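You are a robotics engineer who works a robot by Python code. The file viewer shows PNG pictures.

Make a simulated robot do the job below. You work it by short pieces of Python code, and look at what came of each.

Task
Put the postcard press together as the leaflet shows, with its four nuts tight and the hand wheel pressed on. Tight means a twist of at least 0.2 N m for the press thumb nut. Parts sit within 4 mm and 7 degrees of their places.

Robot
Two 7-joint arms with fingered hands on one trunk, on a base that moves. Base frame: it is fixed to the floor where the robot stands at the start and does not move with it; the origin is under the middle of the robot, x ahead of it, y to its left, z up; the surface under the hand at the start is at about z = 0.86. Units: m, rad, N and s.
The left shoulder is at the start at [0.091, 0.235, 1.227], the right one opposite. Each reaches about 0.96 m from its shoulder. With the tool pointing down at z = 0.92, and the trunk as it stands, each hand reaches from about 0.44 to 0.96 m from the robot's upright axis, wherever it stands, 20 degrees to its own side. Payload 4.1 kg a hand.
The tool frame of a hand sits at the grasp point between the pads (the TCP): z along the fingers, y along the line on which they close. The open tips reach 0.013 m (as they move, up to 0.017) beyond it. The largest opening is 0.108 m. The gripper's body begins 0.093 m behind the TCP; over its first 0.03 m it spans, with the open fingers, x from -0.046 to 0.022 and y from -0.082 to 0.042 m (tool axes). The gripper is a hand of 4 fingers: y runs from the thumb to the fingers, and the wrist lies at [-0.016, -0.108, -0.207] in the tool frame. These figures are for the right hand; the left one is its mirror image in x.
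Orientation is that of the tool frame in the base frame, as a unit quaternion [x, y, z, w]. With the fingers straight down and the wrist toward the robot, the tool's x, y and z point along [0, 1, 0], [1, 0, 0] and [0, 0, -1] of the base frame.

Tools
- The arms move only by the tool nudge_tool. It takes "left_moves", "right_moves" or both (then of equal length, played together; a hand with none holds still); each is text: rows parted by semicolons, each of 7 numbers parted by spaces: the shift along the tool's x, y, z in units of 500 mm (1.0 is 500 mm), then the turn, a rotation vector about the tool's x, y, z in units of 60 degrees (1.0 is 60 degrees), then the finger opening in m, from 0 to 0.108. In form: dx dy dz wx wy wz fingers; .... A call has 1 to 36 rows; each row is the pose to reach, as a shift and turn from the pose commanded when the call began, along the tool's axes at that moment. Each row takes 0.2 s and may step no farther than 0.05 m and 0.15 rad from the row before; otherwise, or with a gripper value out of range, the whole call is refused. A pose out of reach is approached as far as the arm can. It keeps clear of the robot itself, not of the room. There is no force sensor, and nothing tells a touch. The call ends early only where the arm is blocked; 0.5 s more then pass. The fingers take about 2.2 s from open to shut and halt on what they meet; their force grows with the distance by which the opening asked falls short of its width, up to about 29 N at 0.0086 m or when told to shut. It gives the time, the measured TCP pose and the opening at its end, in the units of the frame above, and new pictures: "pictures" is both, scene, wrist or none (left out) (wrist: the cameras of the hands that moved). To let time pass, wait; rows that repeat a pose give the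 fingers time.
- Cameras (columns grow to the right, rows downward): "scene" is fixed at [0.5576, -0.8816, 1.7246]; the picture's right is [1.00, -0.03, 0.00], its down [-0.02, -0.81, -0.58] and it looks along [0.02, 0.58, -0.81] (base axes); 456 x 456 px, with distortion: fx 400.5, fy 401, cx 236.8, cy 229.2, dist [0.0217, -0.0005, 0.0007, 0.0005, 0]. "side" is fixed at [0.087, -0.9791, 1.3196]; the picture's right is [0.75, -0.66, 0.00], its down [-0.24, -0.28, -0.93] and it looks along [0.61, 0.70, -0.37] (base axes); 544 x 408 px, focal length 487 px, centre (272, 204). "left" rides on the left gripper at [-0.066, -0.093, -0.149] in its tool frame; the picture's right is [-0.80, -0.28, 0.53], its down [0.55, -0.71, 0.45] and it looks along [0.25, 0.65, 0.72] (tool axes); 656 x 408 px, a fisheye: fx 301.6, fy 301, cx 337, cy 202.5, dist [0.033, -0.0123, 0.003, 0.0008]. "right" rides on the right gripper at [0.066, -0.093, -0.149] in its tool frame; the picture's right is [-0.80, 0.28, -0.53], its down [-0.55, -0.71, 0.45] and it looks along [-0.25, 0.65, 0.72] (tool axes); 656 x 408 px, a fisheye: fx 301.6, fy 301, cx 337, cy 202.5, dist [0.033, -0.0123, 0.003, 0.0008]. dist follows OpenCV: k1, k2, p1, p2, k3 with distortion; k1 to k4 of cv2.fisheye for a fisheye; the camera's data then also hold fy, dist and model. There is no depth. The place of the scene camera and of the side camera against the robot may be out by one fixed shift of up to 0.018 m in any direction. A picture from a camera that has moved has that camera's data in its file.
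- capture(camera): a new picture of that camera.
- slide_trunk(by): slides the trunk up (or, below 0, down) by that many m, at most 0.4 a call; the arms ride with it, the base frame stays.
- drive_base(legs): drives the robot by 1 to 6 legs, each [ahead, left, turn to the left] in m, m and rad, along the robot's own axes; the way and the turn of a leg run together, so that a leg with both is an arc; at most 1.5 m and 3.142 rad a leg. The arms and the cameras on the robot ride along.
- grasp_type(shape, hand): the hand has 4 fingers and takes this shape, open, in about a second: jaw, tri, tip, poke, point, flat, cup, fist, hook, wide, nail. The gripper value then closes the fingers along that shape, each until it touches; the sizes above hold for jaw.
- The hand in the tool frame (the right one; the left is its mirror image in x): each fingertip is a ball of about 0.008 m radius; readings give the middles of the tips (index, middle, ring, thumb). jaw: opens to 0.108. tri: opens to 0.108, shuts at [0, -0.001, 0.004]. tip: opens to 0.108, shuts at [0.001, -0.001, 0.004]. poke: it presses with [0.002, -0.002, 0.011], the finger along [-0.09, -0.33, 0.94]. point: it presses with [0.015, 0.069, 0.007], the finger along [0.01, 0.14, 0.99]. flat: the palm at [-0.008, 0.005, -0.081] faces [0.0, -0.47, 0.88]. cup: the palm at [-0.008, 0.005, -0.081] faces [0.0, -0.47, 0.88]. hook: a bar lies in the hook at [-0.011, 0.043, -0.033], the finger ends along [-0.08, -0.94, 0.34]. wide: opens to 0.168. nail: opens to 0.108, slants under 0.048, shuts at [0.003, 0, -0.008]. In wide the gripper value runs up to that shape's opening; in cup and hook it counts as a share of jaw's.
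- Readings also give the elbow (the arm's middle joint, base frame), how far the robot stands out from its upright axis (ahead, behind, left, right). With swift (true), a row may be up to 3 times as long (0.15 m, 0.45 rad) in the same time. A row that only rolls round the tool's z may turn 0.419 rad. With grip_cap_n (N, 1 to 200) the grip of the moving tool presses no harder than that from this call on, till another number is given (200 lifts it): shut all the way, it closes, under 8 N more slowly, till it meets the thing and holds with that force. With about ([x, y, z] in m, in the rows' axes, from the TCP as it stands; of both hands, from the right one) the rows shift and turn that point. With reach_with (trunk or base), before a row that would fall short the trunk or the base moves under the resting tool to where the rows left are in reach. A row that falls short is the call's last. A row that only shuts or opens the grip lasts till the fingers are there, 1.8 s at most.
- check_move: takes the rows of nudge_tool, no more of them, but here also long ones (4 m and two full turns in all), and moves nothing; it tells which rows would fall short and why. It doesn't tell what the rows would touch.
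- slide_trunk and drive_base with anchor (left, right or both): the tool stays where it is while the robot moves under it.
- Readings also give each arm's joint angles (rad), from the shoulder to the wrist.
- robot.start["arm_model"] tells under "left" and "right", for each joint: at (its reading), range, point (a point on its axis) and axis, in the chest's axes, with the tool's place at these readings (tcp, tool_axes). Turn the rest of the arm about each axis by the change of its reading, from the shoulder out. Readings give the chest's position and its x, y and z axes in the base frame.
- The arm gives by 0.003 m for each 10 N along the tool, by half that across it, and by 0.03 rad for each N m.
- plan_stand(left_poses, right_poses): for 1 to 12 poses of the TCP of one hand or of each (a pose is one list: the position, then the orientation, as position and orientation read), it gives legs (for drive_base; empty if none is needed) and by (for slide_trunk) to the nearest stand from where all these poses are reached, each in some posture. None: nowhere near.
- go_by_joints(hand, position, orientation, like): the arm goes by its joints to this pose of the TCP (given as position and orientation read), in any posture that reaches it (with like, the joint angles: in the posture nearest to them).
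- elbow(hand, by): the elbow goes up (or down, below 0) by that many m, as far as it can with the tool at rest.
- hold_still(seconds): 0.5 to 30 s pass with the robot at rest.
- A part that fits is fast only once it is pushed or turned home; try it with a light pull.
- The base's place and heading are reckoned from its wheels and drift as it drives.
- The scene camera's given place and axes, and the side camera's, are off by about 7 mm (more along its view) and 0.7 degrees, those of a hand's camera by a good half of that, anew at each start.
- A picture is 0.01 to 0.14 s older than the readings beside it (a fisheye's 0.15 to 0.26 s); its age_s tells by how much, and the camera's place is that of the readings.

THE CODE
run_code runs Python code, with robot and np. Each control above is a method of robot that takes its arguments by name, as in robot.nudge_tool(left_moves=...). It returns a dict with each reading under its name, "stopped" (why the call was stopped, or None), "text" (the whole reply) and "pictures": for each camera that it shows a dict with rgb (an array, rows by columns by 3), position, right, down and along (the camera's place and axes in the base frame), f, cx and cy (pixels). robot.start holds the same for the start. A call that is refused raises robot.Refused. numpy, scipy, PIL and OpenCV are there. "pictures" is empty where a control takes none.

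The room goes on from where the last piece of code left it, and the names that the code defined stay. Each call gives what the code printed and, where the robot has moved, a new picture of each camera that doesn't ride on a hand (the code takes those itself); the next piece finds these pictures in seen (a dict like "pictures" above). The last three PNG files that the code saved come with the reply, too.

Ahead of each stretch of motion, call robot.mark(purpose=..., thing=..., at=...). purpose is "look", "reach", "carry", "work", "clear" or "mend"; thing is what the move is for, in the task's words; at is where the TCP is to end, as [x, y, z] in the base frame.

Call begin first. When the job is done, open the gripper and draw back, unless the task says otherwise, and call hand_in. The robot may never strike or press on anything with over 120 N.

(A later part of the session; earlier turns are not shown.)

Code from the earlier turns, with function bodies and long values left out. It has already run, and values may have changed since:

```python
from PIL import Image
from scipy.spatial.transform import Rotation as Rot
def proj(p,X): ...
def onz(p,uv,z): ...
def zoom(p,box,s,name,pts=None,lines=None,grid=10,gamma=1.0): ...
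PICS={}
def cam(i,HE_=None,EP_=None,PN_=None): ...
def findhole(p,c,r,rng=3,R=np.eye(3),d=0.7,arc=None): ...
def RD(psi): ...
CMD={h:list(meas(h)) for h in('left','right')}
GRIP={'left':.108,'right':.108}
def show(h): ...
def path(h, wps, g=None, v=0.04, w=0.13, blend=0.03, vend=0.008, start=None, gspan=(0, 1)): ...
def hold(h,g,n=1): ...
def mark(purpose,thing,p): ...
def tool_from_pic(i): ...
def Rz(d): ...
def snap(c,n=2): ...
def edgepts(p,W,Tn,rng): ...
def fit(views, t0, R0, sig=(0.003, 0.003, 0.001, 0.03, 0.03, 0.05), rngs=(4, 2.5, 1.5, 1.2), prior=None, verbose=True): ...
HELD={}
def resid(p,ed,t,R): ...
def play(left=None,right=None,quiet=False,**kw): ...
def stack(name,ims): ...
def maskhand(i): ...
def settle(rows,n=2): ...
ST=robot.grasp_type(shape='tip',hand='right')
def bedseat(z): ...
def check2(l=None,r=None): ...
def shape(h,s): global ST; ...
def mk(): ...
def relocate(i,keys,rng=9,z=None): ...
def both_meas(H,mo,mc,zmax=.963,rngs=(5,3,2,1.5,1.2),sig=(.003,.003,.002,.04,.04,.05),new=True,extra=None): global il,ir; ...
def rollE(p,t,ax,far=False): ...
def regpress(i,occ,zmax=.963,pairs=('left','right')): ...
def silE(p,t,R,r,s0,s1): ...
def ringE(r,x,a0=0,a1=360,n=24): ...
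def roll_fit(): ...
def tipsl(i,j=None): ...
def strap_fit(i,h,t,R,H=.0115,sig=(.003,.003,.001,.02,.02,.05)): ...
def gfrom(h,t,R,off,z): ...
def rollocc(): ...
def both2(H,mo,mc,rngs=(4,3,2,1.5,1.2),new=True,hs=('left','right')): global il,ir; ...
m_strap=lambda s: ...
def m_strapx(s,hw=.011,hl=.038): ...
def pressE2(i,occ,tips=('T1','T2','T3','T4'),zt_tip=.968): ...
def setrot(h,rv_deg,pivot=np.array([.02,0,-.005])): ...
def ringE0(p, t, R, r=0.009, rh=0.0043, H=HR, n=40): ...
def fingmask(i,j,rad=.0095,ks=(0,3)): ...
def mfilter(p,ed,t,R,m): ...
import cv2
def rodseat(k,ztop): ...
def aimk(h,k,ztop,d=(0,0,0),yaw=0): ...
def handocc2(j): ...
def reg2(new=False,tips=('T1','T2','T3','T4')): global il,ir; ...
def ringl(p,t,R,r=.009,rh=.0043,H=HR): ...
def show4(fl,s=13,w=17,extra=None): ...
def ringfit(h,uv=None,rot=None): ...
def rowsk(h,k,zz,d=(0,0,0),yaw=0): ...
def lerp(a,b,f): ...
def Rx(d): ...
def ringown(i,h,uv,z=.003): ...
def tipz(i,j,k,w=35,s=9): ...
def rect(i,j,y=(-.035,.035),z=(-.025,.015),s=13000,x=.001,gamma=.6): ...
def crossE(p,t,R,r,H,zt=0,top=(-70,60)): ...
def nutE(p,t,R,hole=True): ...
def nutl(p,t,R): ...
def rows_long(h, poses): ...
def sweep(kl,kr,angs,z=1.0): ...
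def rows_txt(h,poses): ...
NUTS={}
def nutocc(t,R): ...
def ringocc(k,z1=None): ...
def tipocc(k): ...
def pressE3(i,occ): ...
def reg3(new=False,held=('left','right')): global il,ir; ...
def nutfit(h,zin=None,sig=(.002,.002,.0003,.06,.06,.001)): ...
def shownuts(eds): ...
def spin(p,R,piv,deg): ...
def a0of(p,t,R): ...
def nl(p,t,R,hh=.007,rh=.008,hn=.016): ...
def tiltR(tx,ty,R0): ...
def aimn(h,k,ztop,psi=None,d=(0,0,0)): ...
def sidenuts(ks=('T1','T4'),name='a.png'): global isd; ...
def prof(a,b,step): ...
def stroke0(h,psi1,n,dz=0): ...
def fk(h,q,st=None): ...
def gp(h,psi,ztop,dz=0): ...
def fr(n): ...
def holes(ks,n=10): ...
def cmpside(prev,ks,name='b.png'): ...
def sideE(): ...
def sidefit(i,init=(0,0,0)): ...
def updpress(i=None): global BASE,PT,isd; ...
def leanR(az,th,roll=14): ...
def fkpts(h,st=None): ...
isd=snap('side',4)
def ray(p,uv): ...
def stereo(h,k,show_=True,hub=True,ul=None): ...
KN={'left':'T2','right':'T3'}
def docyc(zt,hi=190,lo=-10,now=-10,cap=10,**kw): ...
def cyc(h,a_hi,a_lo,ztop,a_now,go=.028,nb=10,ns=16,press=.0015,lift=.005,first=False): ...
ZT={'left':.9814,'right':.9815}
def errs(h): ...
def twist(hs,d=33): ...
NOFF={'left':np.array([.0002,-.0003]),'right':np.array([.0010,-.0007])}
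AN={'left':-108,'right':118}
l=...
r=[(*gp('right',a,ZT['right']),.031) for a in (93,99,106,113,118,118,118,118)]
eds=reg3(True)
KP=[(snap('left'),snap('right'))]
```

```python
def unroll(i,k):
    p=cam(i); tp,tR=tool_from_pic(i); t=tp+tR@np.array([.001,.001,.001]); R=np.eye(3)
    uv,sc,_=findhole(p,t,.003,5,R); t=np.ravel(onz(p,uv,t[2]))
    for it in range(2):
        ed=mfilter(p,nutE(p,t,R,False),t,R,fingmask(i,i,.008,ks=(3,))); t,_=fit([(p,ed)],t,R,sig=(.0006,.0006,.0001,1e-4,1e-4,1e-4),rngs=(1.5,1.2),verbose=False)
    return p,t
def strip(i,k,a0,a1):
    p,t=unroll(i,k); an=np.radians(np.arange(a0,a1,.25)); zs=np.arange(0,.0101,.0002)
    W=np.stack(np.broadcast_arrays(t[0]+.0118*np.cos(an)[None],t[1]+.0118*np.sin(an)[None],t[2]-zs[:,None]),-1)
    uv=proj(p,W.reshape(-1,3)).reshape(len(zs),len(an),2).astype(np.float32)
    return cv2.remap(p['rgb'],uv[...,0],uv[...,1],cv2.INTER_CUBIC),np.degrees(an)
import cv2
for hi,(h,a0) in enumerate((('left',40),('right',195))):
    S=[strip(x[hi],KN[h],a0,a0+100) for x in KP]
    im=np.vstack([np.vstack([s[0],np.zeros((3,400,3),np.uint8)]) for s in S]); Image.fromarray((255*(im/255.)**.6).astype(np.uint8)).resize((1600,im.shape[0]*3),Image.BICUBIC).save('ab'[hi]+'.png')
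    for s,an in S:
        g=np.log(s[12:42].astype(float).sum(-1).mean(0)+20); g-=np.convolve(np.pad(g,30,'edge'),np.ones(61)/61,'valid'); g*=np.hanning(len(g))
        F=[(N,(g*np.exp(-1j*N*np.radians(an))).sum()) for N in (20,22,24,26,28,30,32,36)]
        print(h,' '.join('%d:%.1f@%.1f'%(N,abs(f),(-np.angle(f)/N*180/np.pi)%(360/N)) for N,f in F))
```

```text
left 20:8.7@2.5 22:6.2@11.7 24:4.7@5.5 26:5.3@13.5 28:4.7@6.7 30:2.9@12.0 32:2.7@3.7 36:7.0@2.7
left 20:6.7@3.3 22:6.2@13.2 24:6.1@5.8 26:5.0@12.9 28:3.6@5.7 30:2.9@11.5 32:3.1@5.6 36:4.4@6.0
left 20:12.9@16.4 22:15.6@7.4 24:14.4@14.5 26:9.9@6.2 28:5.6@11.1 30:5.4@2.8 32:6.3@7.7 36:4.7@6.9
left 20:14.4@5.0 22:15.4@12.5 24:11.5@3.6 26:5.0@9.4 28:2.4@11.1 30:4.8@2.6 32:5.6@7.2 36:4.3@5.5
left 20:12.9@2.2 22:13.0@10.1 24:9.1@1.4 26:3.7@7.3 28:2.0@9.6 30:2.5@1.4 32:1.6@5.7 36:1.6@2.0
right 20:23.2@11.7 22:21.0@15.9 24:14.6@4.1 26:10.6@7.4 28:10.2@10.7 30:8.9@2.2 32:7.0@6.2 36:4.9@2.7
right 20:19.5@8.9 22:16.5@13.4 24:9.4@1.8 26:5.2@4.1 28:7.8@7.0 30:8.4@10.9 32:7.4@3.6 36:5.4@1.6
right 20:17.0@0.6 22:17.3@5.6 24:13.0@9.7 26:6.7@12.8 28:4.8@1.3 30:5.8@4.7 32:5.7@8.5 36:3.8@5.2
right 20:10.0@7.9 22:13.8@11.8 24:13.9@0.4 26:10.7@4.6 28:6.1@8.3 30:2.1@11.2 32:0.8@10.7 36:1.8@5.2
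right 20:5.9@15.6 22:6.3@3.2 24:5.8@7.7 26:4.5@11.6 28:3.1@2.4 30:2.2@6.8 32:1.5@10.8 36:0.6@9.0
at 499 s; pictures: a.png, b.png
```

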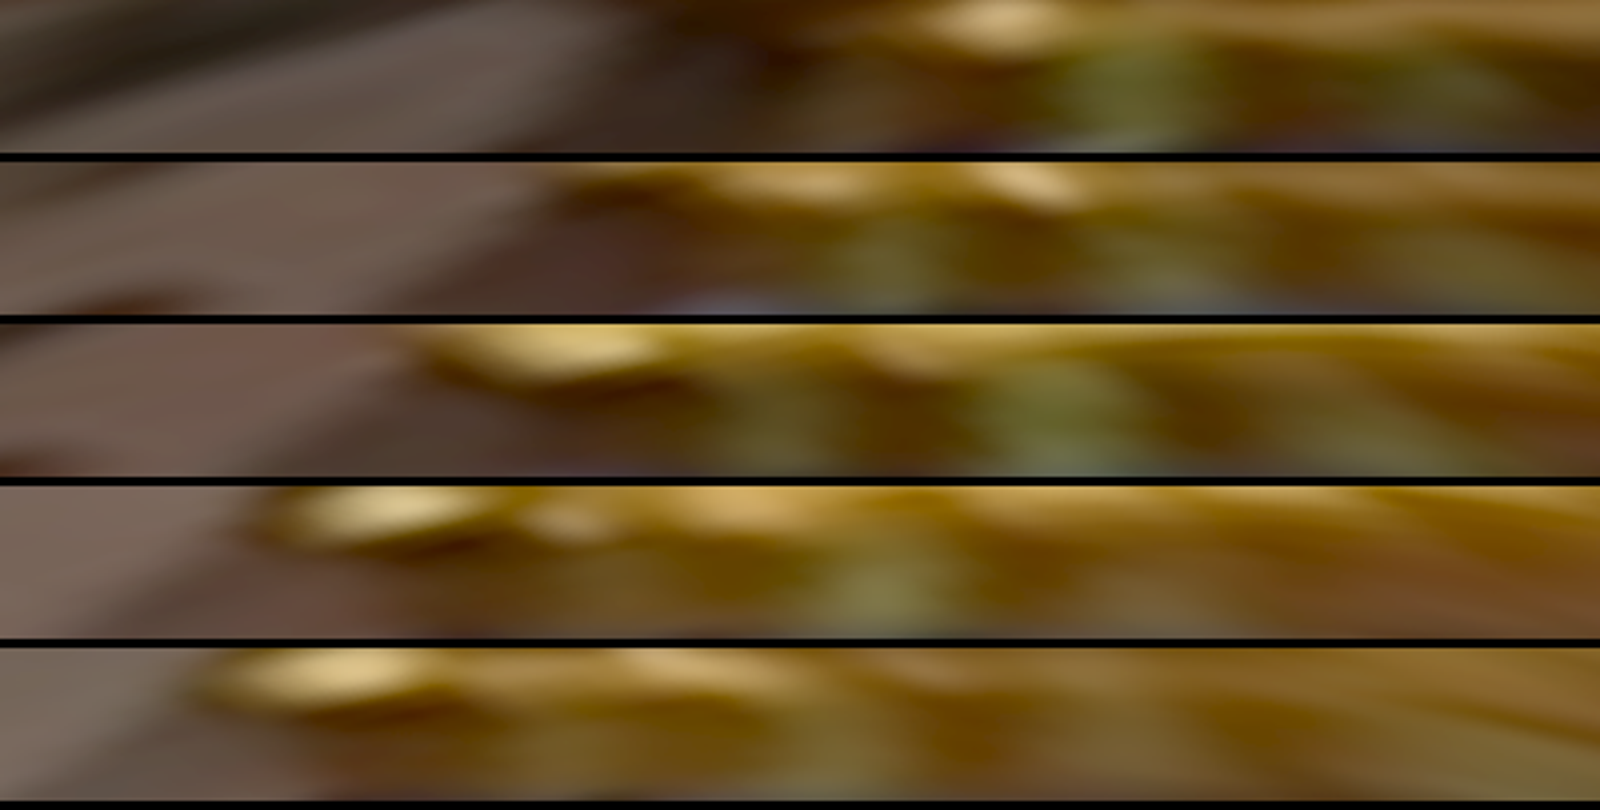

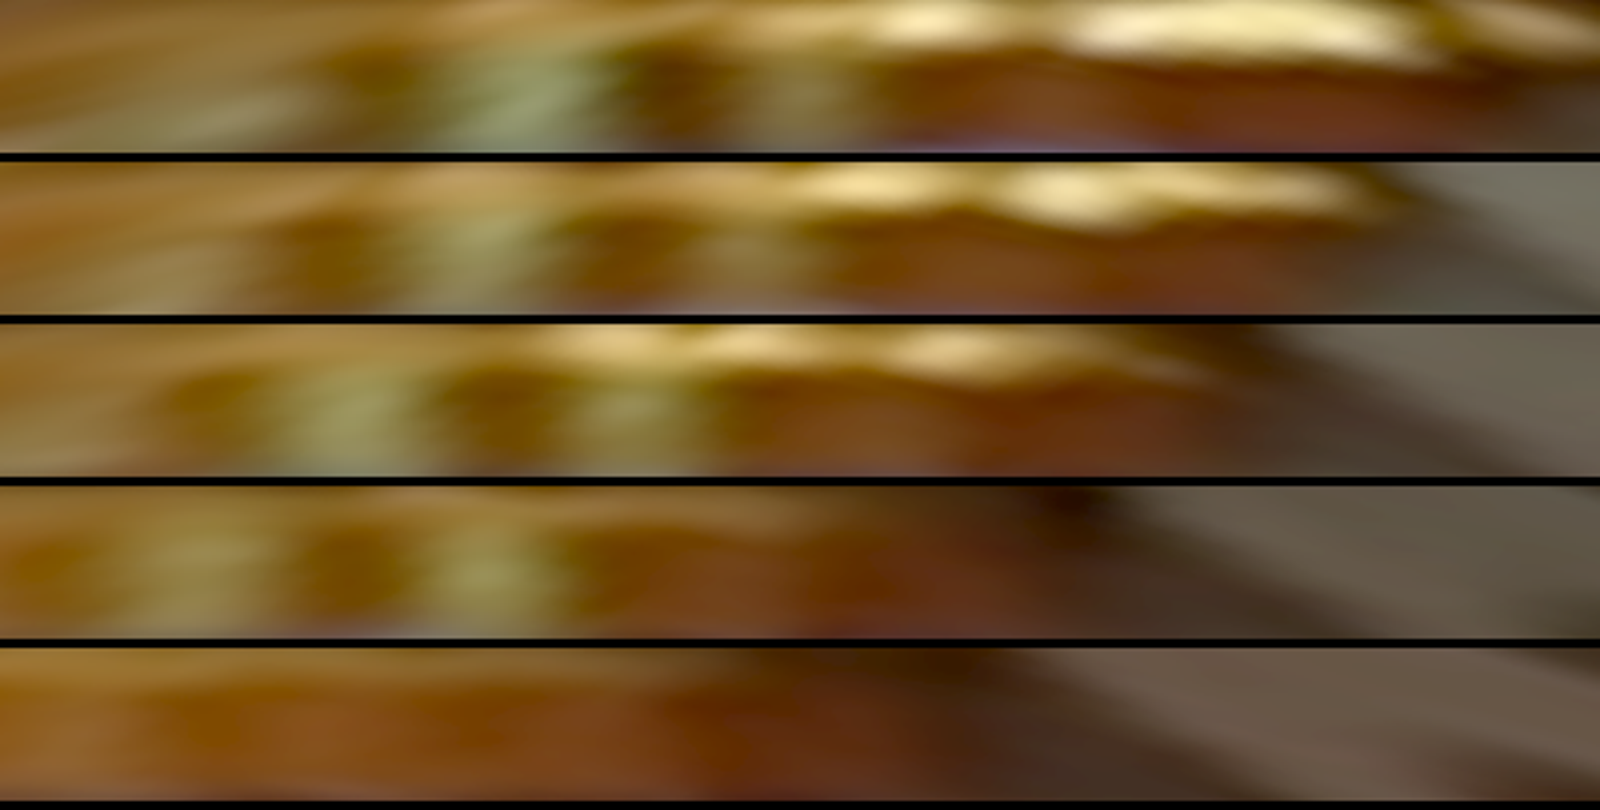

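```python
def kphase(i,ac,N=21):
    s,an=strip(i,None,ac-35,ac+35); g=np.log(s[12:42].astype(float).sum(-1).mean(0)+20); g-=np.convolve(np.pad(g,34,'edge'),np.ones(69)/69,'valid'); g*=np.hanning(len(g))
    return (g*np.exp(-1j*N*np.radians(an))).sum()
def kturn(i0,i1,N=21):
    p=cam(i1); tp,_=tool_from_pic(i1); v=p['position']-tp; ac=np.degrees(np.arctan2(v[1],v[0]))+(4 +(6 if PICS[i1]['cam']=='left' else -6))
    f0,f1=kphase(i0,ac),kphase(i1,ac); d=np.degrees(np.angle(f1/f0))/N
    return round((d+4.5)%(360/N)-4.5,1),round(min(abs(f0),abs(f1)),1)
print([kturn(KP[j][0],KP[j+1][0]) for j in range(4)],[kturn(KP[j][1],KP[j+1][1]) for j in range(4)])
LASTP={'left':KP[-1][0],'right':KP[-1][1]}
def step(hs,d=8):
    rows={h:[(*gp(h,AN[h]-d*f,ZT[h],-.0005),0) for f in (.8,1,1)] for h in hs}
    play(quiet=True,**rows)
    for h in hs:
        AN[h]-=d; i=snap(h); print('  ',h,AN[h],*errs(h),'nut turned',*kturn(LASTP[h],i),np.array(ST[h+'_fingertips'])[[0,1,3],:2].ravel()*1000); LASTP[h]=i
for it in range(3):
    step(('left','right'))
    if max(abs(errs(h)[0][0]) for h in AN)>4: break
updpress()
```

```text
[(np.float64(-0.9), np.float64(10.8)), (np.float64(5.8), np.float64(9.8)), (np.float64(11.2), np.float64(13.1)), (np.float64(2.7), np.float64(11.2))] [(np.float64(2.4), np.float64(13.5)), (np.float64(7.8), np.float64(16.2)), (np.float64(9.7), np.float64(15.8)), (np.float64(9.4), np.float64(5.8))]
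   left -152 [-0.   1.5 -1.5] 0.69 nut turned 0.1 10.6 [ -9.   15.2  10.1  12.8  -0.5 -17.3]
   right 74 [-1.9  0.  -0.5] 0.34 nut turned 6.0 4.4 [  7.2  14.4  -9.8   9.7  -0.4 -17.8]
   left -160 [ 3.   2.1 -2.4] 0.13 nut turned 5.0 8.5 [ -9.1  15.8  10.2  10.9  -0.5 -17.3]
   right 66 [-1.7 -0.2 -0.6] 0.47 nut turned 9.8 3.4 [  7.2  14.4  -9.8   9.7  -0.4 -17.8]
   left -168 [ 3.6  1.9 -2.2] 0.03 nut turned -0.5 15.6 [ -5.   16.3  10.2  10.9  -1.  -16.1]
   right 58 [-2.6 -0.9 -0. ] 0.63 nut turned 6.1 3.3 [  7.2  14.4 -10.2  10.4  -0.4 -17.8]
press moved [-2.66 -2.08 -1.02]
at 502 s; pictures: scene, side
```

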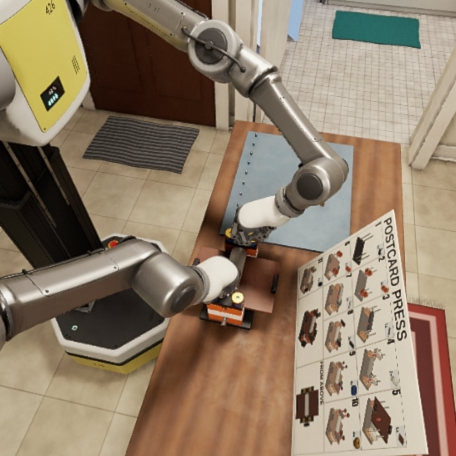

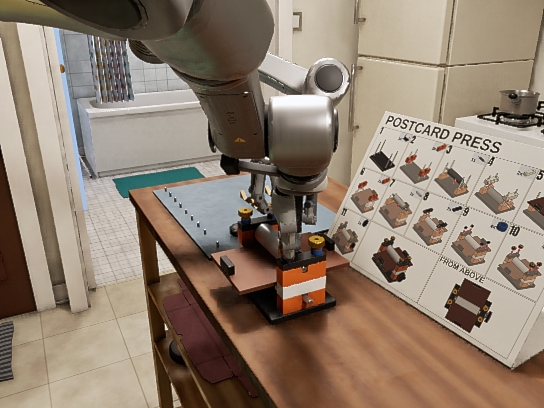

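```python
for it in range(2):
    step(('right',))
    if abs(errs('right')[0][0])>4 or errs('right')[1]>.85: break
updpress(); show('left')
```

```text
right 50 [-2.9 -0.5 -0. ] 0.48 nut turned 7.5 2.8 [  7.2  14.4 -10.2  10.4  -0.4 -17.8]
   right 42 [-2.3 -1.   0.7] 0.53 nut turned 5.2 2.6 [  7.2  14.4 -10.2  10.4  -0.4 -17.8]
press moved [-2.52 -2.18 -1.12]
left p [0.0233 0.0743 0.9848] psi -167.7 zax [ 0.0011  0.0017 -1.    ] err mm [-1.2 -4.   2.2] deg [0.07 0.09 0.03] w 0.0154 q [ 1.54 -0.05 -2.11  0.42 -0.38  1.59  0.76] stop None
at 504 s; pictures: scene, side
```

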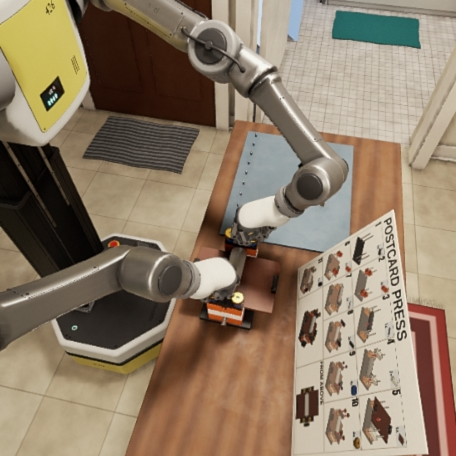

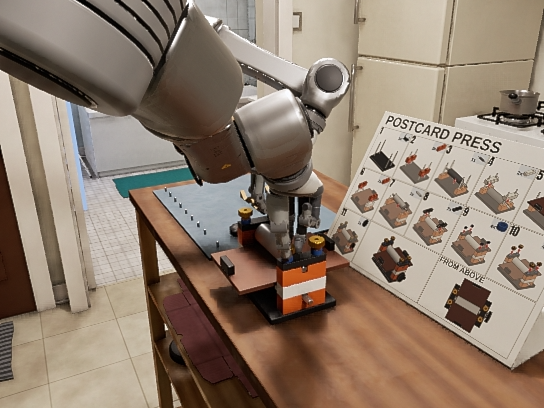

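```python
KN['left']='T1'; ZT['left']=.9812; AN['left']=-105
p0,R0=CMD['left']; g1=gp('left',-105,ZT['left']); GRIP['left']=.031
l=[(p0,R0,.031)]+settle(path('left',[(p0+[0,0,.024],Rz(8)@R0),(g1[0]+[0,0,.024],Rz(-8)@g1[1]),g1],blend=.01,v=.022,w=.14),2); GRIP['left']=0
print(len(l))
if check2(l):
    mark('reach','press thumb nut',g1[0]); play(l); show('right'); updpress()
    NUTS.pop('T1'); NUTS['T2']=.9812
    eds=reg3(True); nutfit('left',.001); nutfit('right',.001); shownuts(eds); print(ST['left_fingertips'],ST['right_fingertips'])
```

```text
12
every row is in reach
left p [-0.0305  0.0775  0.9852] psi -104.9 zax [ 0.0001  0.004  -1.    ] err mm [-1.4 -2.2  2.3] deg [ 0.08  0.04 -0.24] w 0.0319 q [ 1.63  0.4  -2.04  1.45 -0.41  0.42  1.78] stop None
right p [-0.0319 -0.0792  0.9825] psi 42.4 zax [-0.0007  0.0044 -1.    ] err mm [ 0.9 -2.4 -0.7] deg [0.25 0.04 0.37] w 0.0122 q [ 0.86  1.46 -1.44  2.24  0.75 -0.49  0.63] stop None
press moved [-2.43 -2.18 -1.16]
reg le122 [-0.15  1.44  0.51  0.62 -2.82  1.14] [-0.1, 0.0, 0.0, -0.05, 0.3, 0.1, 0.15, 0.3, -0.3, -0.3, -0.6, 0.0]
le122 true [-0.0311  0.0798  0.9835] cmd-true mm [ 1.9 -0.1 -0.6] deg(tool) [ 0.18  0.09 -0.17]
reg ri114 [-0.8   0.84  0.42 -2.4   0.52  2.46] [-0.3, 0.25, 0.0, 0.3, 0.75]
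ri114 true [-0.033  -0.0804  0.9818] cmd-true mm [0.2 3.6 1.4] deg(tool) [ 0.23 -0.17  0.12]
in tool [1.5 0.2 0.9] rot [  0.17  -7.48 179.77]
left T1 top 0.9826 top-rod mm [0.  0.4] bottom - tip mm [ -0.3  -0.8 -14. ] tilt [1.2 4.6] [-0.2, 0.2, -0.1]
in tool [2.4 1.2 0.9] rot [-2.34 -0.38 -0.03]
right T3 top 0.9808 top-rod mm [ 0.9 -0.4] bottom - tip mm [  1.3   0.2 -15.8] tilt [-1.5 -2.1] [-0.25, 0.1, -0.1]
[[-0.0092, 0.0228, 0.0044], [0.0088, 0.0235, 0.0035], [0.0266, -0.0075, -0.0599], [0.0013, -0.0236, 0.003]] [[0.0072, 0.0144, 0.0055], [-0.0102, 0.0104, 0.0042], [-0.0271, -0.0052, -0.0716], [-0.0004, -0.0178, 0.0017]]
at 509 s; pictures: scene, side, a.png
```

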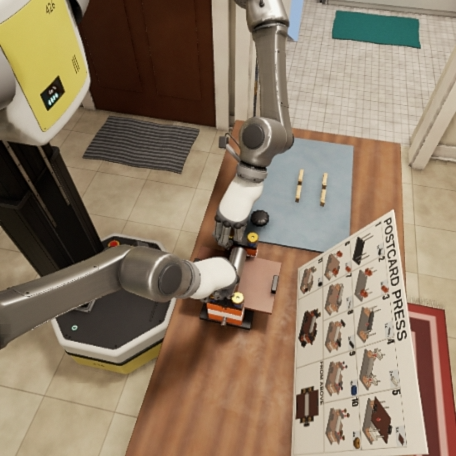

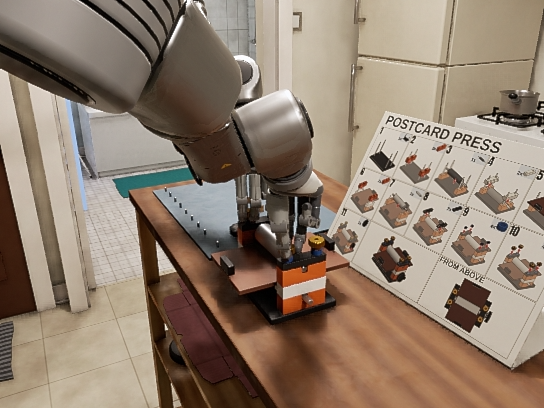

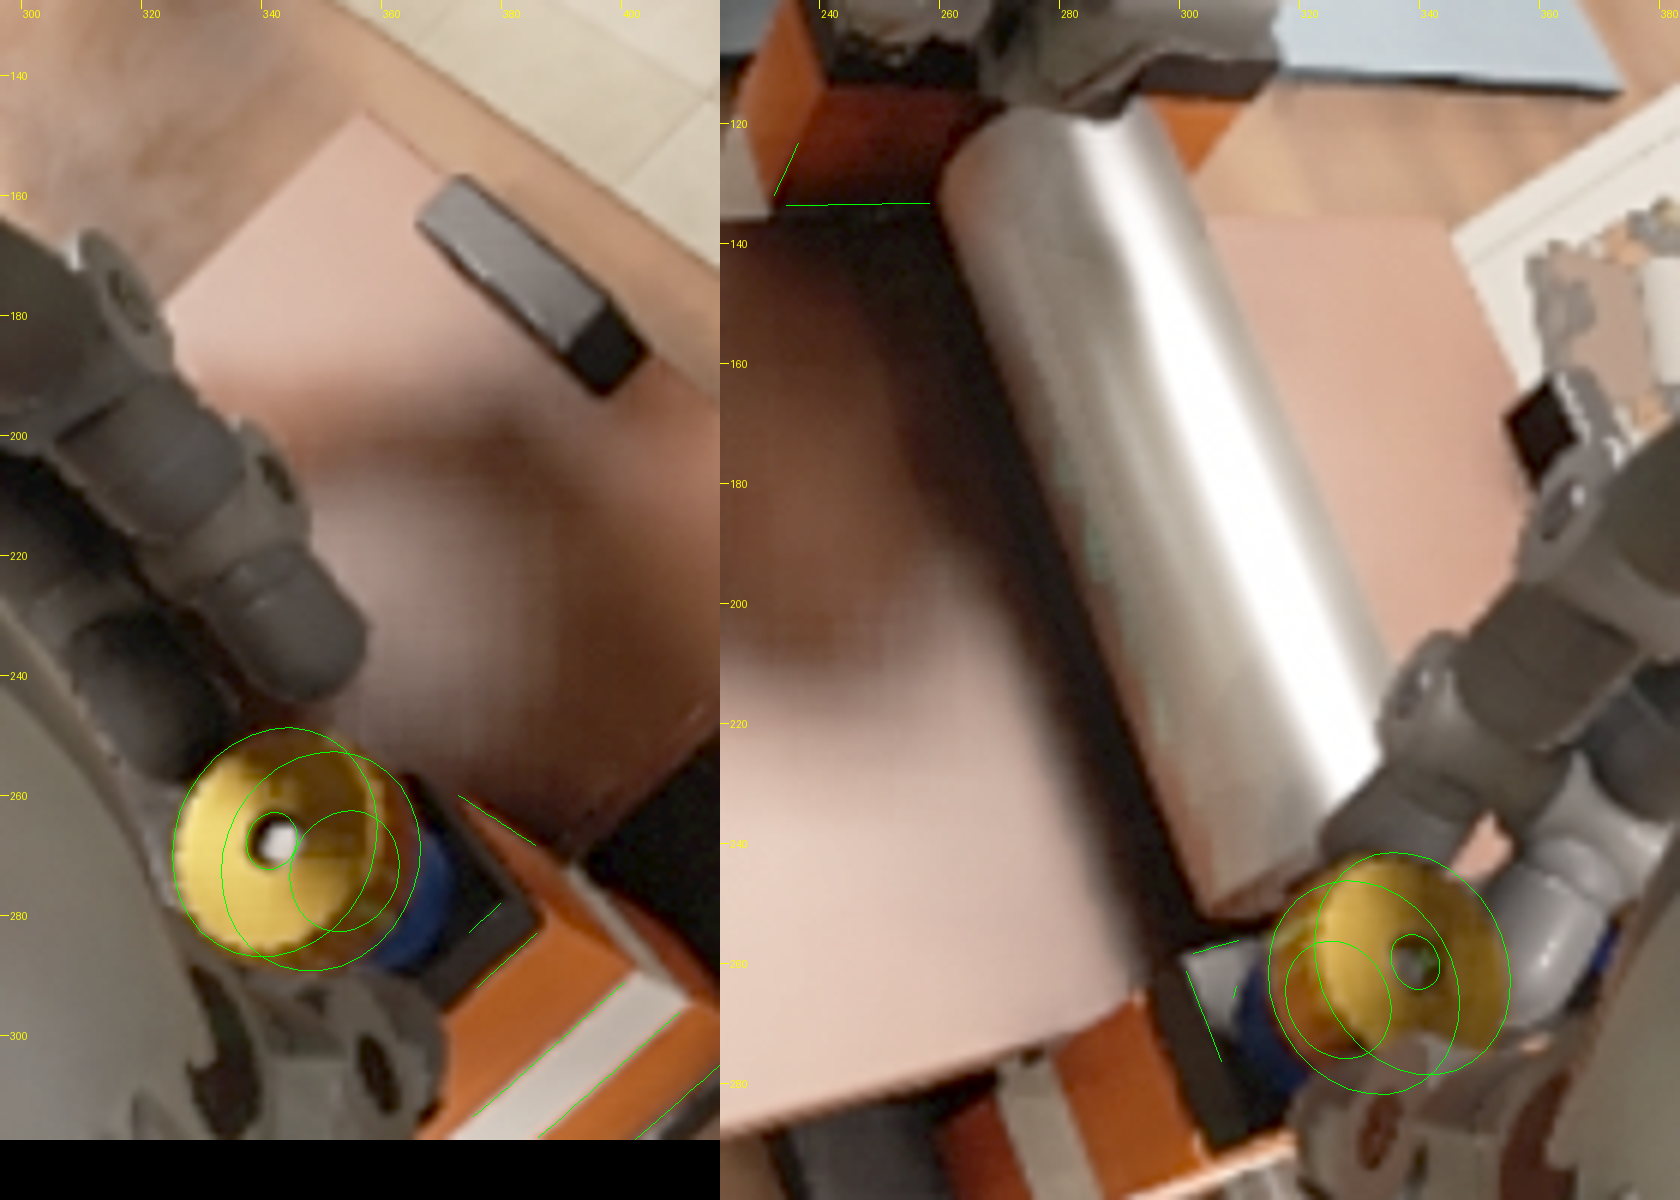

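```python
NOFF['left']=np.array([-.001,-.0003]); ZT['left']=.9804
mark('work','press thumb nuts',gp('left',-140,ZT['left'])[0])
g1=gp('left',-105,ZT['left']); play([(*g1,.026),(*g1,0),(*g1,0)],quiet=True); print(errs('left'))
LASTP={'left':snap('left'),'right':snap('right')}; todo=['left','right']; still={'left':0,'right':0}
for it in range(6):
    prevp=dict(LASTP); step(todo)
    for h in list(todo):
        e,y=errs(h); d,amp=kturn(prevp[h],LASTP[h])
        if d<2 and it>0 and amp>2: still[h]+=1
        if abs(e[0])>4 or y>.85 or still[h]>=2: todo.remove(h); print(h,'done')
    if not todo: break
updpress()
```

```text
(array([-1.4,  1.6, -0.6]), np.float64(-0.24))
   left -113 [-1.7  1.6 -0.8] 0.25 nut turned 0.1 8.5 [-10.5  13.7  10.   13.3  -0.2 -16.9]
   right 34 [-2.5 -1.   0.6] 0.74 nut turned 6.5 2.8 [  7.6  15.1 -10.2  10.4  -0.4 -17.8]
   left -121 [-0.5  1.4 -0.7] 0.21 nut turned -1.9 4.7 [ -9.2  14.7  11.5  12.1  -0.2 -16.9]
   right 26 [-2.3 -0.  -0.5] 0.46 nut turned 7.7 2.5 [  7.6  15.1 -10.2  10.4  -0.4 -17.8]
   left -129 [ 1.2  0.9 -0.7] -0.05 nut turned -1.4 6.3 [-10.4  16.4  11.6   9.6  -0.2 -16.9]
   right 18 [-4.3  0.2  0.5] 0.24 nut turned 9.3 1.3 [ 12.4  13.8 -10.6   9.1  -0.4 -17.8]
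left done
right done
press moved [-2.52 -2.15 -1.12]
at 514 s; pictures: scene, side
```

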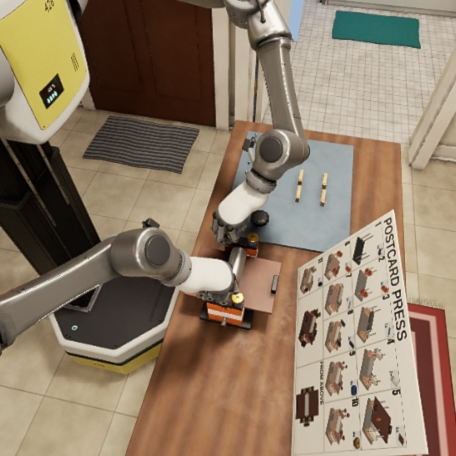

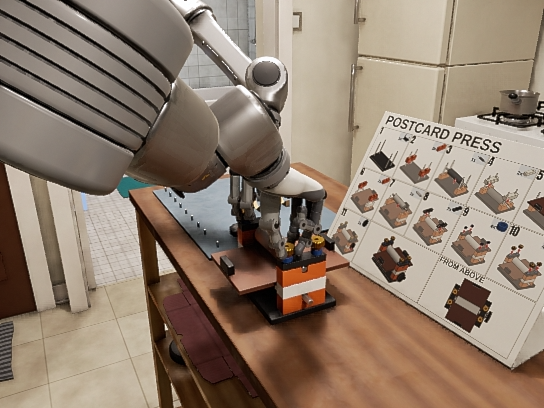

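```python
W0=np.array([.018,.217,.877]); cand=[]
for i in PICS:
    if PICS[i]['cam'] not in('left','right'): continue
    p=cam(i); v=W0-p['position']; u=proj(p,W0)[0]
    if not(30<u[0]<626 and 30<u[1]<378) or v@p['along']<.05: continue
    try: m=maskhand(i)[int(u[1]),int(u[0])]
    except Exception: m=0
    if not m: cand.append((i,round(np.linalg.norm(v),2),round(np.degrees(np.arcsin(-v[2]/np.linalg.norm(v)))),round(np.degrees(np.arctan2(-v[1],-v[0])))))
print([c for c in cand if c[1]<.33])
```

```text
[('le3', np.float64(0.31), 40, 134), ('ri3', np.float64(0.2), 80, 153), ('le4', np.float64(0.29), 34, 135), ('ri4', np.float64(0.16), 78, 150), ('le18', np.float64(0.18), 76, 64), ('le19', np.float64(0.16), 73, 64), ('le24', np.float64(0.27), 42, 124), ('le25', np.float64(0.26), 37, 125), ('le45', np.float64(0.31), 47, 72), ('le46', np.float64(0.27), 38, 73), ('ri42', np.float64(0.2), 82, -90), ('ri43', np.float64(0.15), 79, -98), ('ri44', np.float64(0.18), 80, -96), ('ri48', np.float64(0.23), 58, 179), ('ri49', np.float64(0.2), 54, -179), ('ri50', np.float64(0.18), 49, 180), ('ri51', np.float64(0.21), 55, -180), ('le65', np.float64(0.24), 65, 123), ('le66', np.float64(0.21), 61, 124), ('le67', np.float64(0.21), 58, 120), ('le68', np.float64(0.2), 55, 118), ('le69', np.float64(0.2), 55, 118), ('le70', np.float64(0.21), 58, 119), ('le71', np.float64(0.21), 58, 119), ('le78', np.float64(0.32), 29, 103), ('le88', np.float64(0.27), 71, -57), ('le90', np.float64(0.28), 68, -58), ('le91', np.float64(0.28), 68, -58), ('le92', np.float64(0.28), 68, -58), ('le93', np.float64(0.27), 68, -58), ('le94', np.float64(0.27), 69, -56), ('le101', np.float64(0.15), 33, 92), ('le102', np.float64(0.14), 24, 77), ('le103', np.float64(0.14), 24, 77), ('le108', np.float64(0.29), 62, -40), ('le109',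 np.float64(0.29), 62, -41), ('le110', np.float64(0.29), 62, -41), ('le111', np.float64(0.28), 65, -34), ('le116', np.float64(0.26), 83, -81), ('le117', np.float64(0.26), 82, -54), ('le118', np.float64(0.26), 79, -42), ('le119', np.float64(0.26), 76, -36), ('le120', np.float64(0.27), 72, -37), ('le121', np.float64(0.28), 69, -38)]
at 514 s; pictures: none, as the robot has not moved
```

```python
def wz(i,c=W0,m=.036,sz=480,lines=None,gamma=.6):
    p=cam(i); u=proj(p,c)[0]; s=p['f']/np.linalg.norm(c-p['position']); k=int(m*s)+1; u=u.round().astype(int)
    return zoom(p,(u[0]-k,u[1]-k,u[0]+k,u[1]+k),sz/(2*k),None,gamma=gamma,grid=20 if k>25 else 10,lines=lines)
stack('a.png',[wz(i,sz=620) for i in('le101','le102','le78')]); stack('b.png',[wz(i,sz=620) for i in('le111','le117','le71')])
stack('c.png',[wz(i,sz=620) for i in('ri42','le46',isd)])
```

```text
at 514 s; pictures: a.png, b.png, c.png
```

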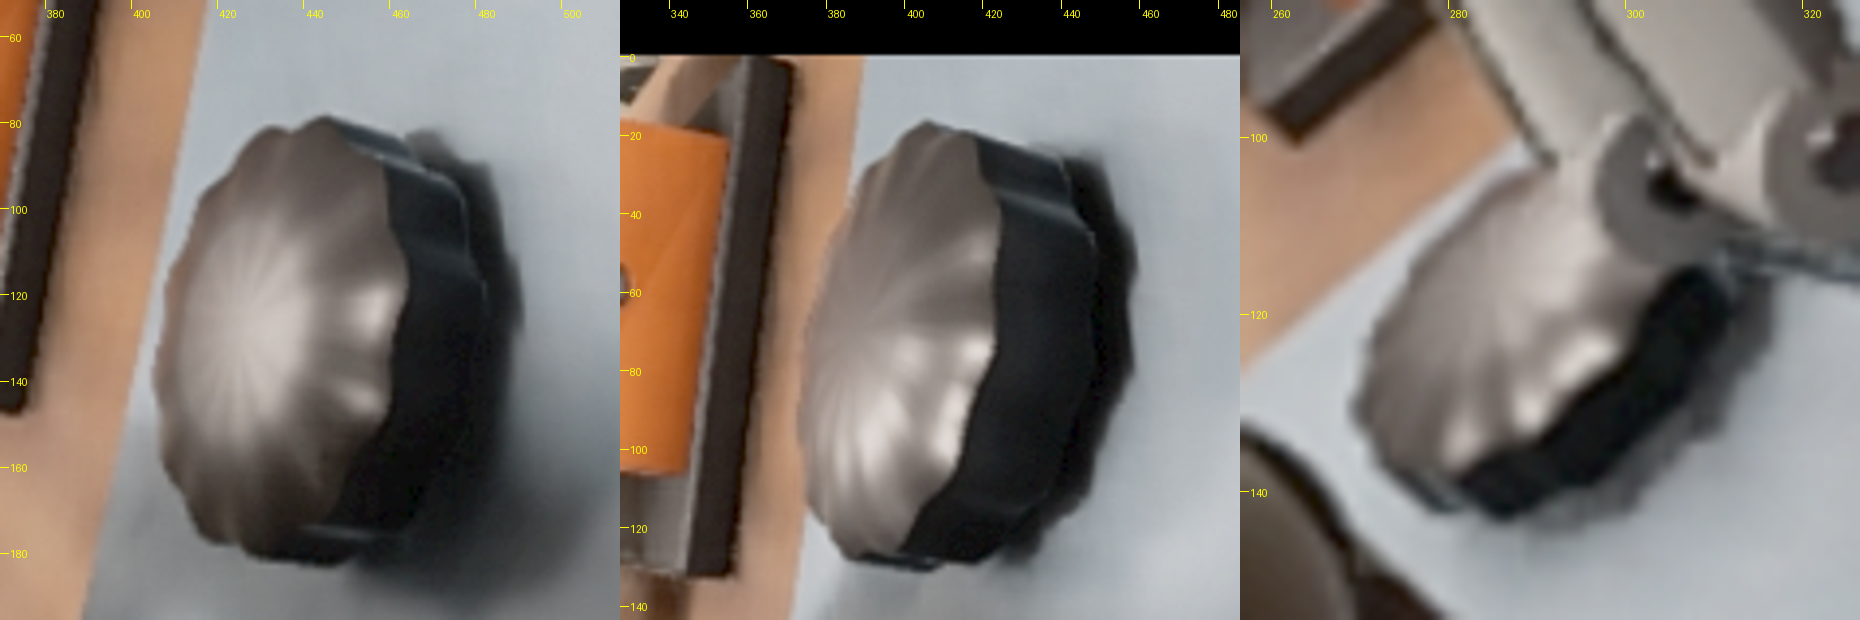

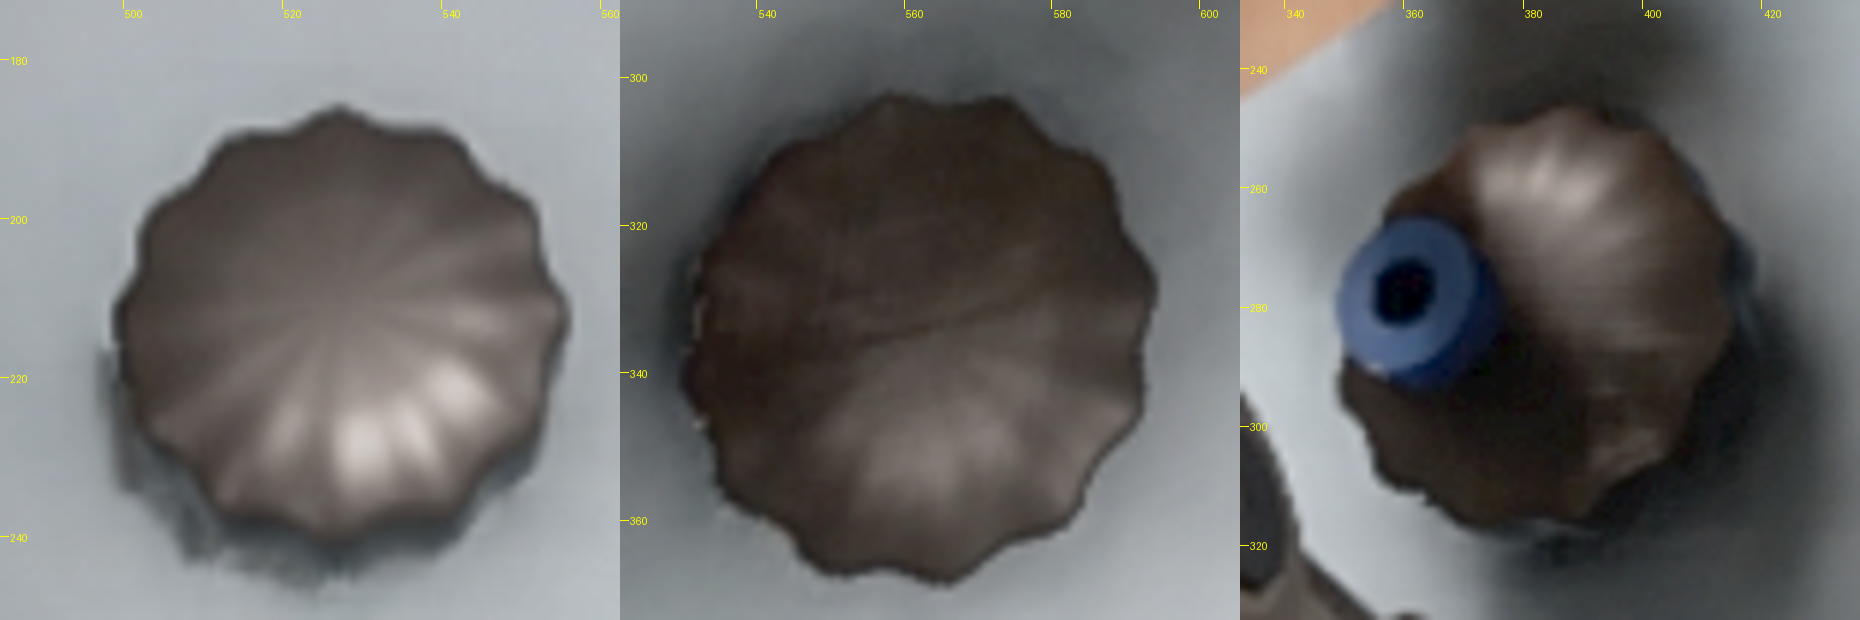

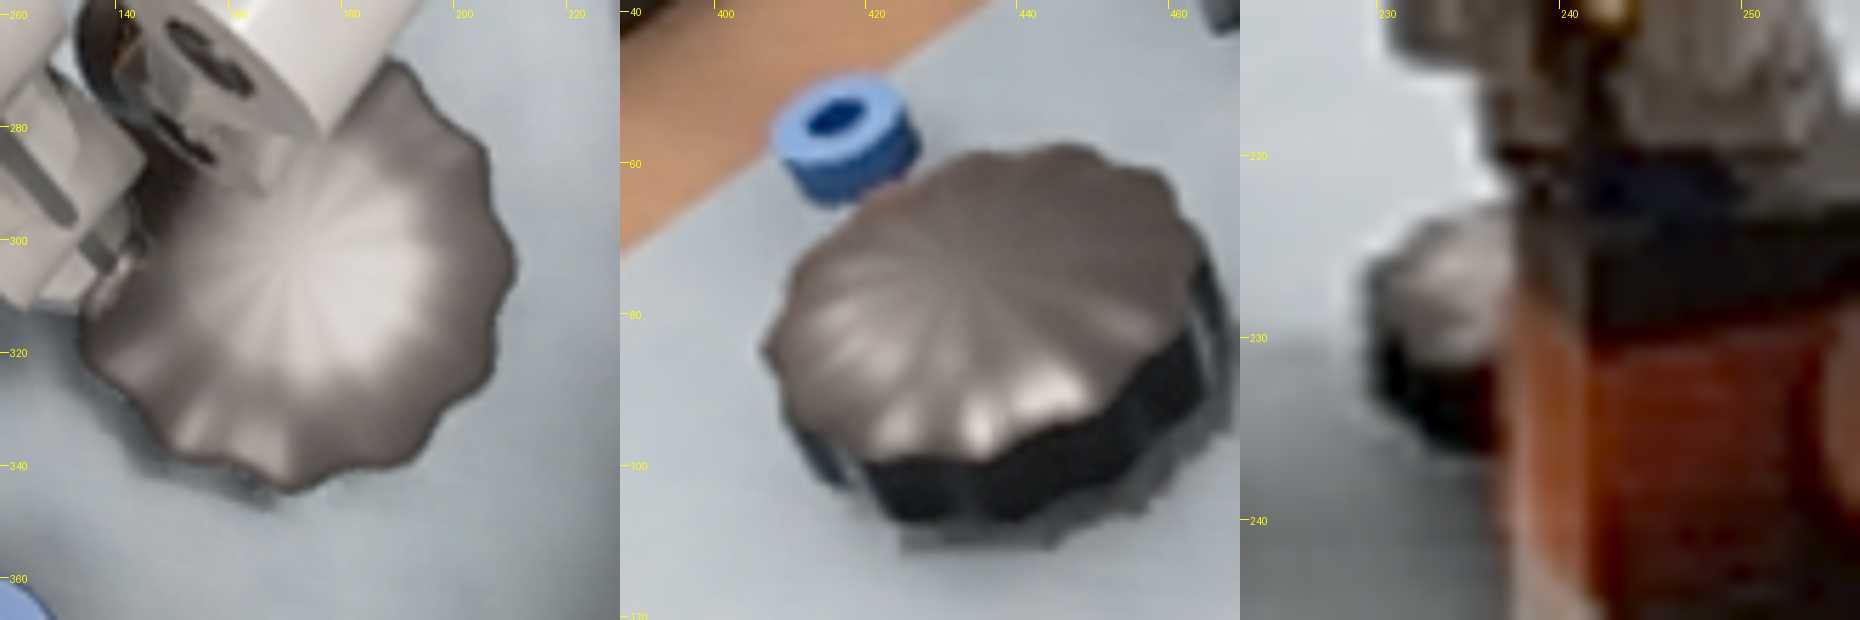

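```python
WP=dict(R=.0238,a=.0009,H=.011)
def lob(z,a0,a1,n=None,R_=None,a=None):
    R_=R_ or WP['R']; a=a or WP['a']; n=n or int(abs(a1-a0)/2.5); th=np.radians(np.linspace(a0,a1,n)); r=R_+a*np.cos(12*th); dr=-12*a*np.sin(12*th)
    P_=np.stack([r*np.cos(th),r*np.sin(th),z+0*th],1); T_=np.stack([dr*np.cos(th)-r*np.sin(th),dr*np.sin(th)+r*np.cos(th),0*th],1); return P_,T_/np.linalg.norm(T_,axis=1,keepdims=True)
def wheelE(p,t,R,bottom=True):
    c=R.T@(p['position']-t); a0=np.degrees(np.arctan2(c[1],c[0])); el=np.degrees(np.arctan2(np.hypot(c[0],c[1]),abs(c[2]))); zs=(0,-WP['H']) if c[2]>-WP['H']/2 else (-WP['H'],0)
    e=[lob(zs[0],a0+90,a0+270),lob(zs[0],a0-88,a0+88)]
    if bottom and el>22: e.append(lob(zs[1],a0-70,a0+70))
    return e
def wl(p,t,R): return [proj(p,t+lob(z,0,360,145)[0]@R.T) for z in(0,-WP['H'])]
def wfit(i,t,R,sig=(.002,.002,.002,1e-4,1e-4,.05),search=False,msk=None,rngs=(3,2,1.5,1.2)):
    p=cam(i); best=None
    for a in (range(0,30,5) if search else (0,)):
        R_=R@Rz(a); ed=wheelE(p,t,R_)
        if msk is not None: ed=mfilter(p,ed,t,R_,msk)
        tt,RR=fit([(p,ed)],t,R_,sig=sig,rngs=rngs,verbose=False)
        m=edgepts(p,tt+np.vstack([e[0] for e in ed])@RR.T,np.vstack([e[1] for e in ed])@RR.T,1.5); r=(((proj(p,tt+np.vstack([e[0] for e in ed])@RR.T)-m[0])*m[1]).sum(1)); sc=np.where(m[2],np.minimum(np.abs(r),1),1).mean()
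        if best is None or sc<best[0]: best=(sc,tt,RR,ed)
    sc,tt,RR,ed=best; print(i,'t',tt,'yaw %.1f'%(np.degrees(np.arctan2(RR[1,0],RR[0,0]))%30),'n',RR[:,2].round(3),'sc %.2f'%sc,resid(p,ed,tt,RR)); return tt,RR
WF={}
for i in('le101','le102','le111','le117'):
    t=np.array([.018,.217,.8825]); t,R=wfit(i,t,np.eye(3),search=True,rngs=(7,4,2.5,1.5,1.2)); WF[i]=wfit(i,t,R,search=True)
stack('a.png',[wz(i,WF[i][0],sz=480,lines=wl(cam(i),*WF[i])) for i in WF])
```

```text
le101 t [0.0212 0.2218 0.8856] yaw 25.2 n [-0.  0.  1.] sc 0.65 [-0.2, -0.7, 0.75]
le101 t [0.0212 0.2221 0.8858] yaw 25.1 n [-0.  0.  1.] sc 0.65 [-0.1, -0.5, 0.9]
le102 t [0.0227 0.2202 0.8835] yaw 24.7 n [0. 0. 1.] sc 0.67 [-0.3, -0.5, 0.45]
le102 t [0.0232 0.2205 0.8836] yaw 22.5 n [0. 0. 1.] sc 0.64 [-0.35, -0.2, 0.9]
le111 t [0.0233 0.2171 0.8858] yaw 22.5 n [0. 0. 1.] sc 0.47 [0.0, 0.1, -0.1]
le111 t [0.0237 0.2167 0.8869] yaw 22.1 n [-0.  0.  1.] sc 0.46 [0.0, 0.3, 0.0]
le117 t [0.0213 0.2149 0.8912] yaw 22.6 n [ 0. -0.  1.] sc 0.19 [-0.1, -0.1]
le117 t [0.0214 0.2148 0.8918] yaw 22.7 n [-0. -0.  1.] sc 0.18 [0.0, 0.0]
at 514 s; pictures: a.png
```

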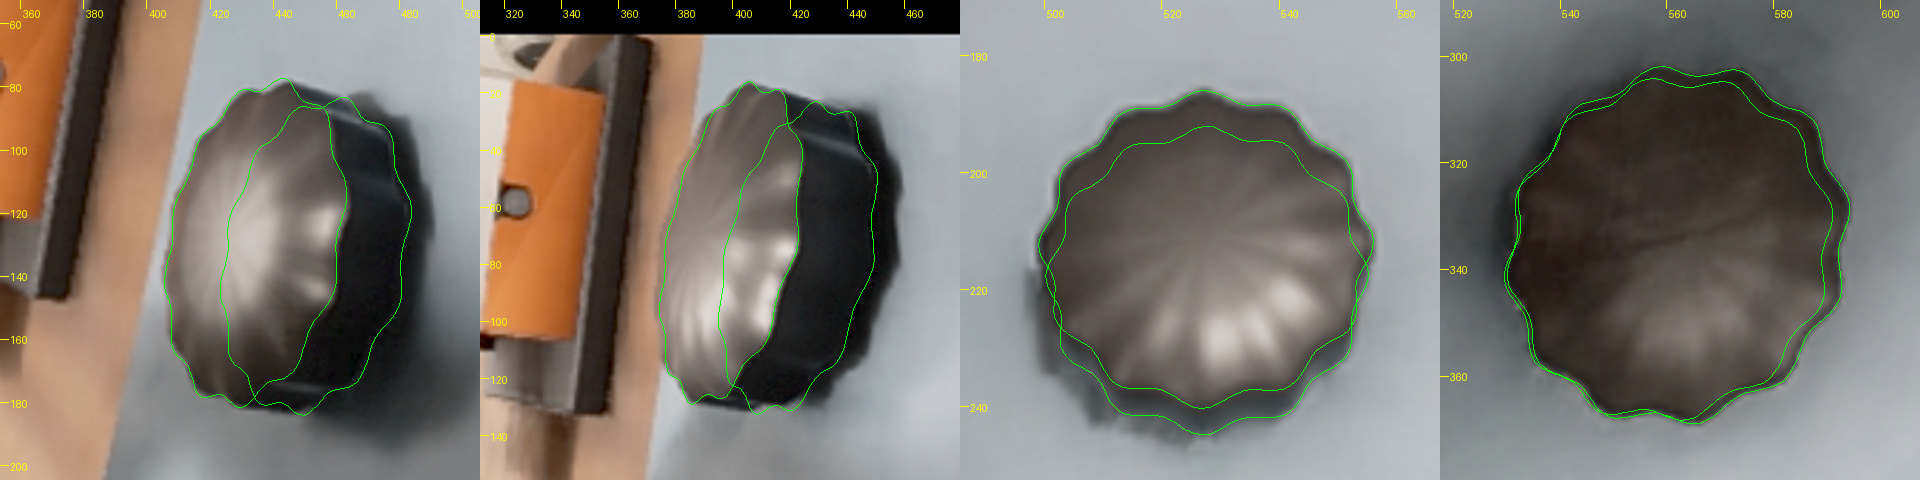

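```python
WP=dict(R=.0243,a=.00075,H=.010)
for i in('le101','le102','le111','le117'):
    t=np.array([.021,.217,.8825]); t,R=wfit(i,t,Rz(22.6),rngs=(5,3,2,1.5,1.2)); WF[i]=wfit(i,t,R,sig=(.003,.003,.003,1e-4,1e-4,.05))
stack('a.png',[wz(i,WF[i][0],sz=480,lines=wl(cam(i),*WF[i])) for i in WF])
def Ry_t(d): return Rot.from_rotvec([0,np.radians(d),0]).as_matrix()
TH1=25
def pickR(psi): return RD(psi)@Ry_t(TH1)
Rp=pickR(50); print(Rp, 'x should dip:',Rp[2,0])
```

```text
le101 t [0.0214 0.2193 0.8838] yaw 23.6 n [-0.  0.  1.] sc 0.50 [-0.7, -0.1, 0.05]
le101 t [0.0214 0.2195 0.884 ] yaw 23.5 n [-0.  0.  1.] sc 0.51 [-0.6, -0.1, 0.05]
le102 t [0.0227 0.2184 0.8827] yaw 22.7 n [0. 0. 1.] sc 0.56 [-0.4, -0.15, 0.0]
le102 t [0.0227 0.2184 0.8827] yaw 22.8 n [0. 0. 1.] sc 0.56 [-0.4, -0.1, 0.0]
le111 t [0.023  0.2169 0.8846] yaw 22.2 n [ 0. -0.  1.] sc 0.41 [0.0, -0.2, 0.2]
le111 t [0.0232 0.2168 0.885 ] yaw 22.2 n [ 0. -0.  1.] sc 0.41 [0.0, -0.1, 0.2]
le117 t [0.021  0.2154 0.8866] yaw 22.7 n [-0. -0.  1.] sc 0.20 [0.0, 0.0]
le117 t [0.021  0.2153 0.8869] yaw 22.7 n [-0. -0.  1.] sc 0.20 [0.0, 0.0]
[[-0.6943  0.6428 -0.3237]
 [ 0.5826  0.766   0.2717]
 [ 0.4226  0.     -0.9063]] x should dip: 0.42261826174069944
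at 514 s; pictures: a.png
```

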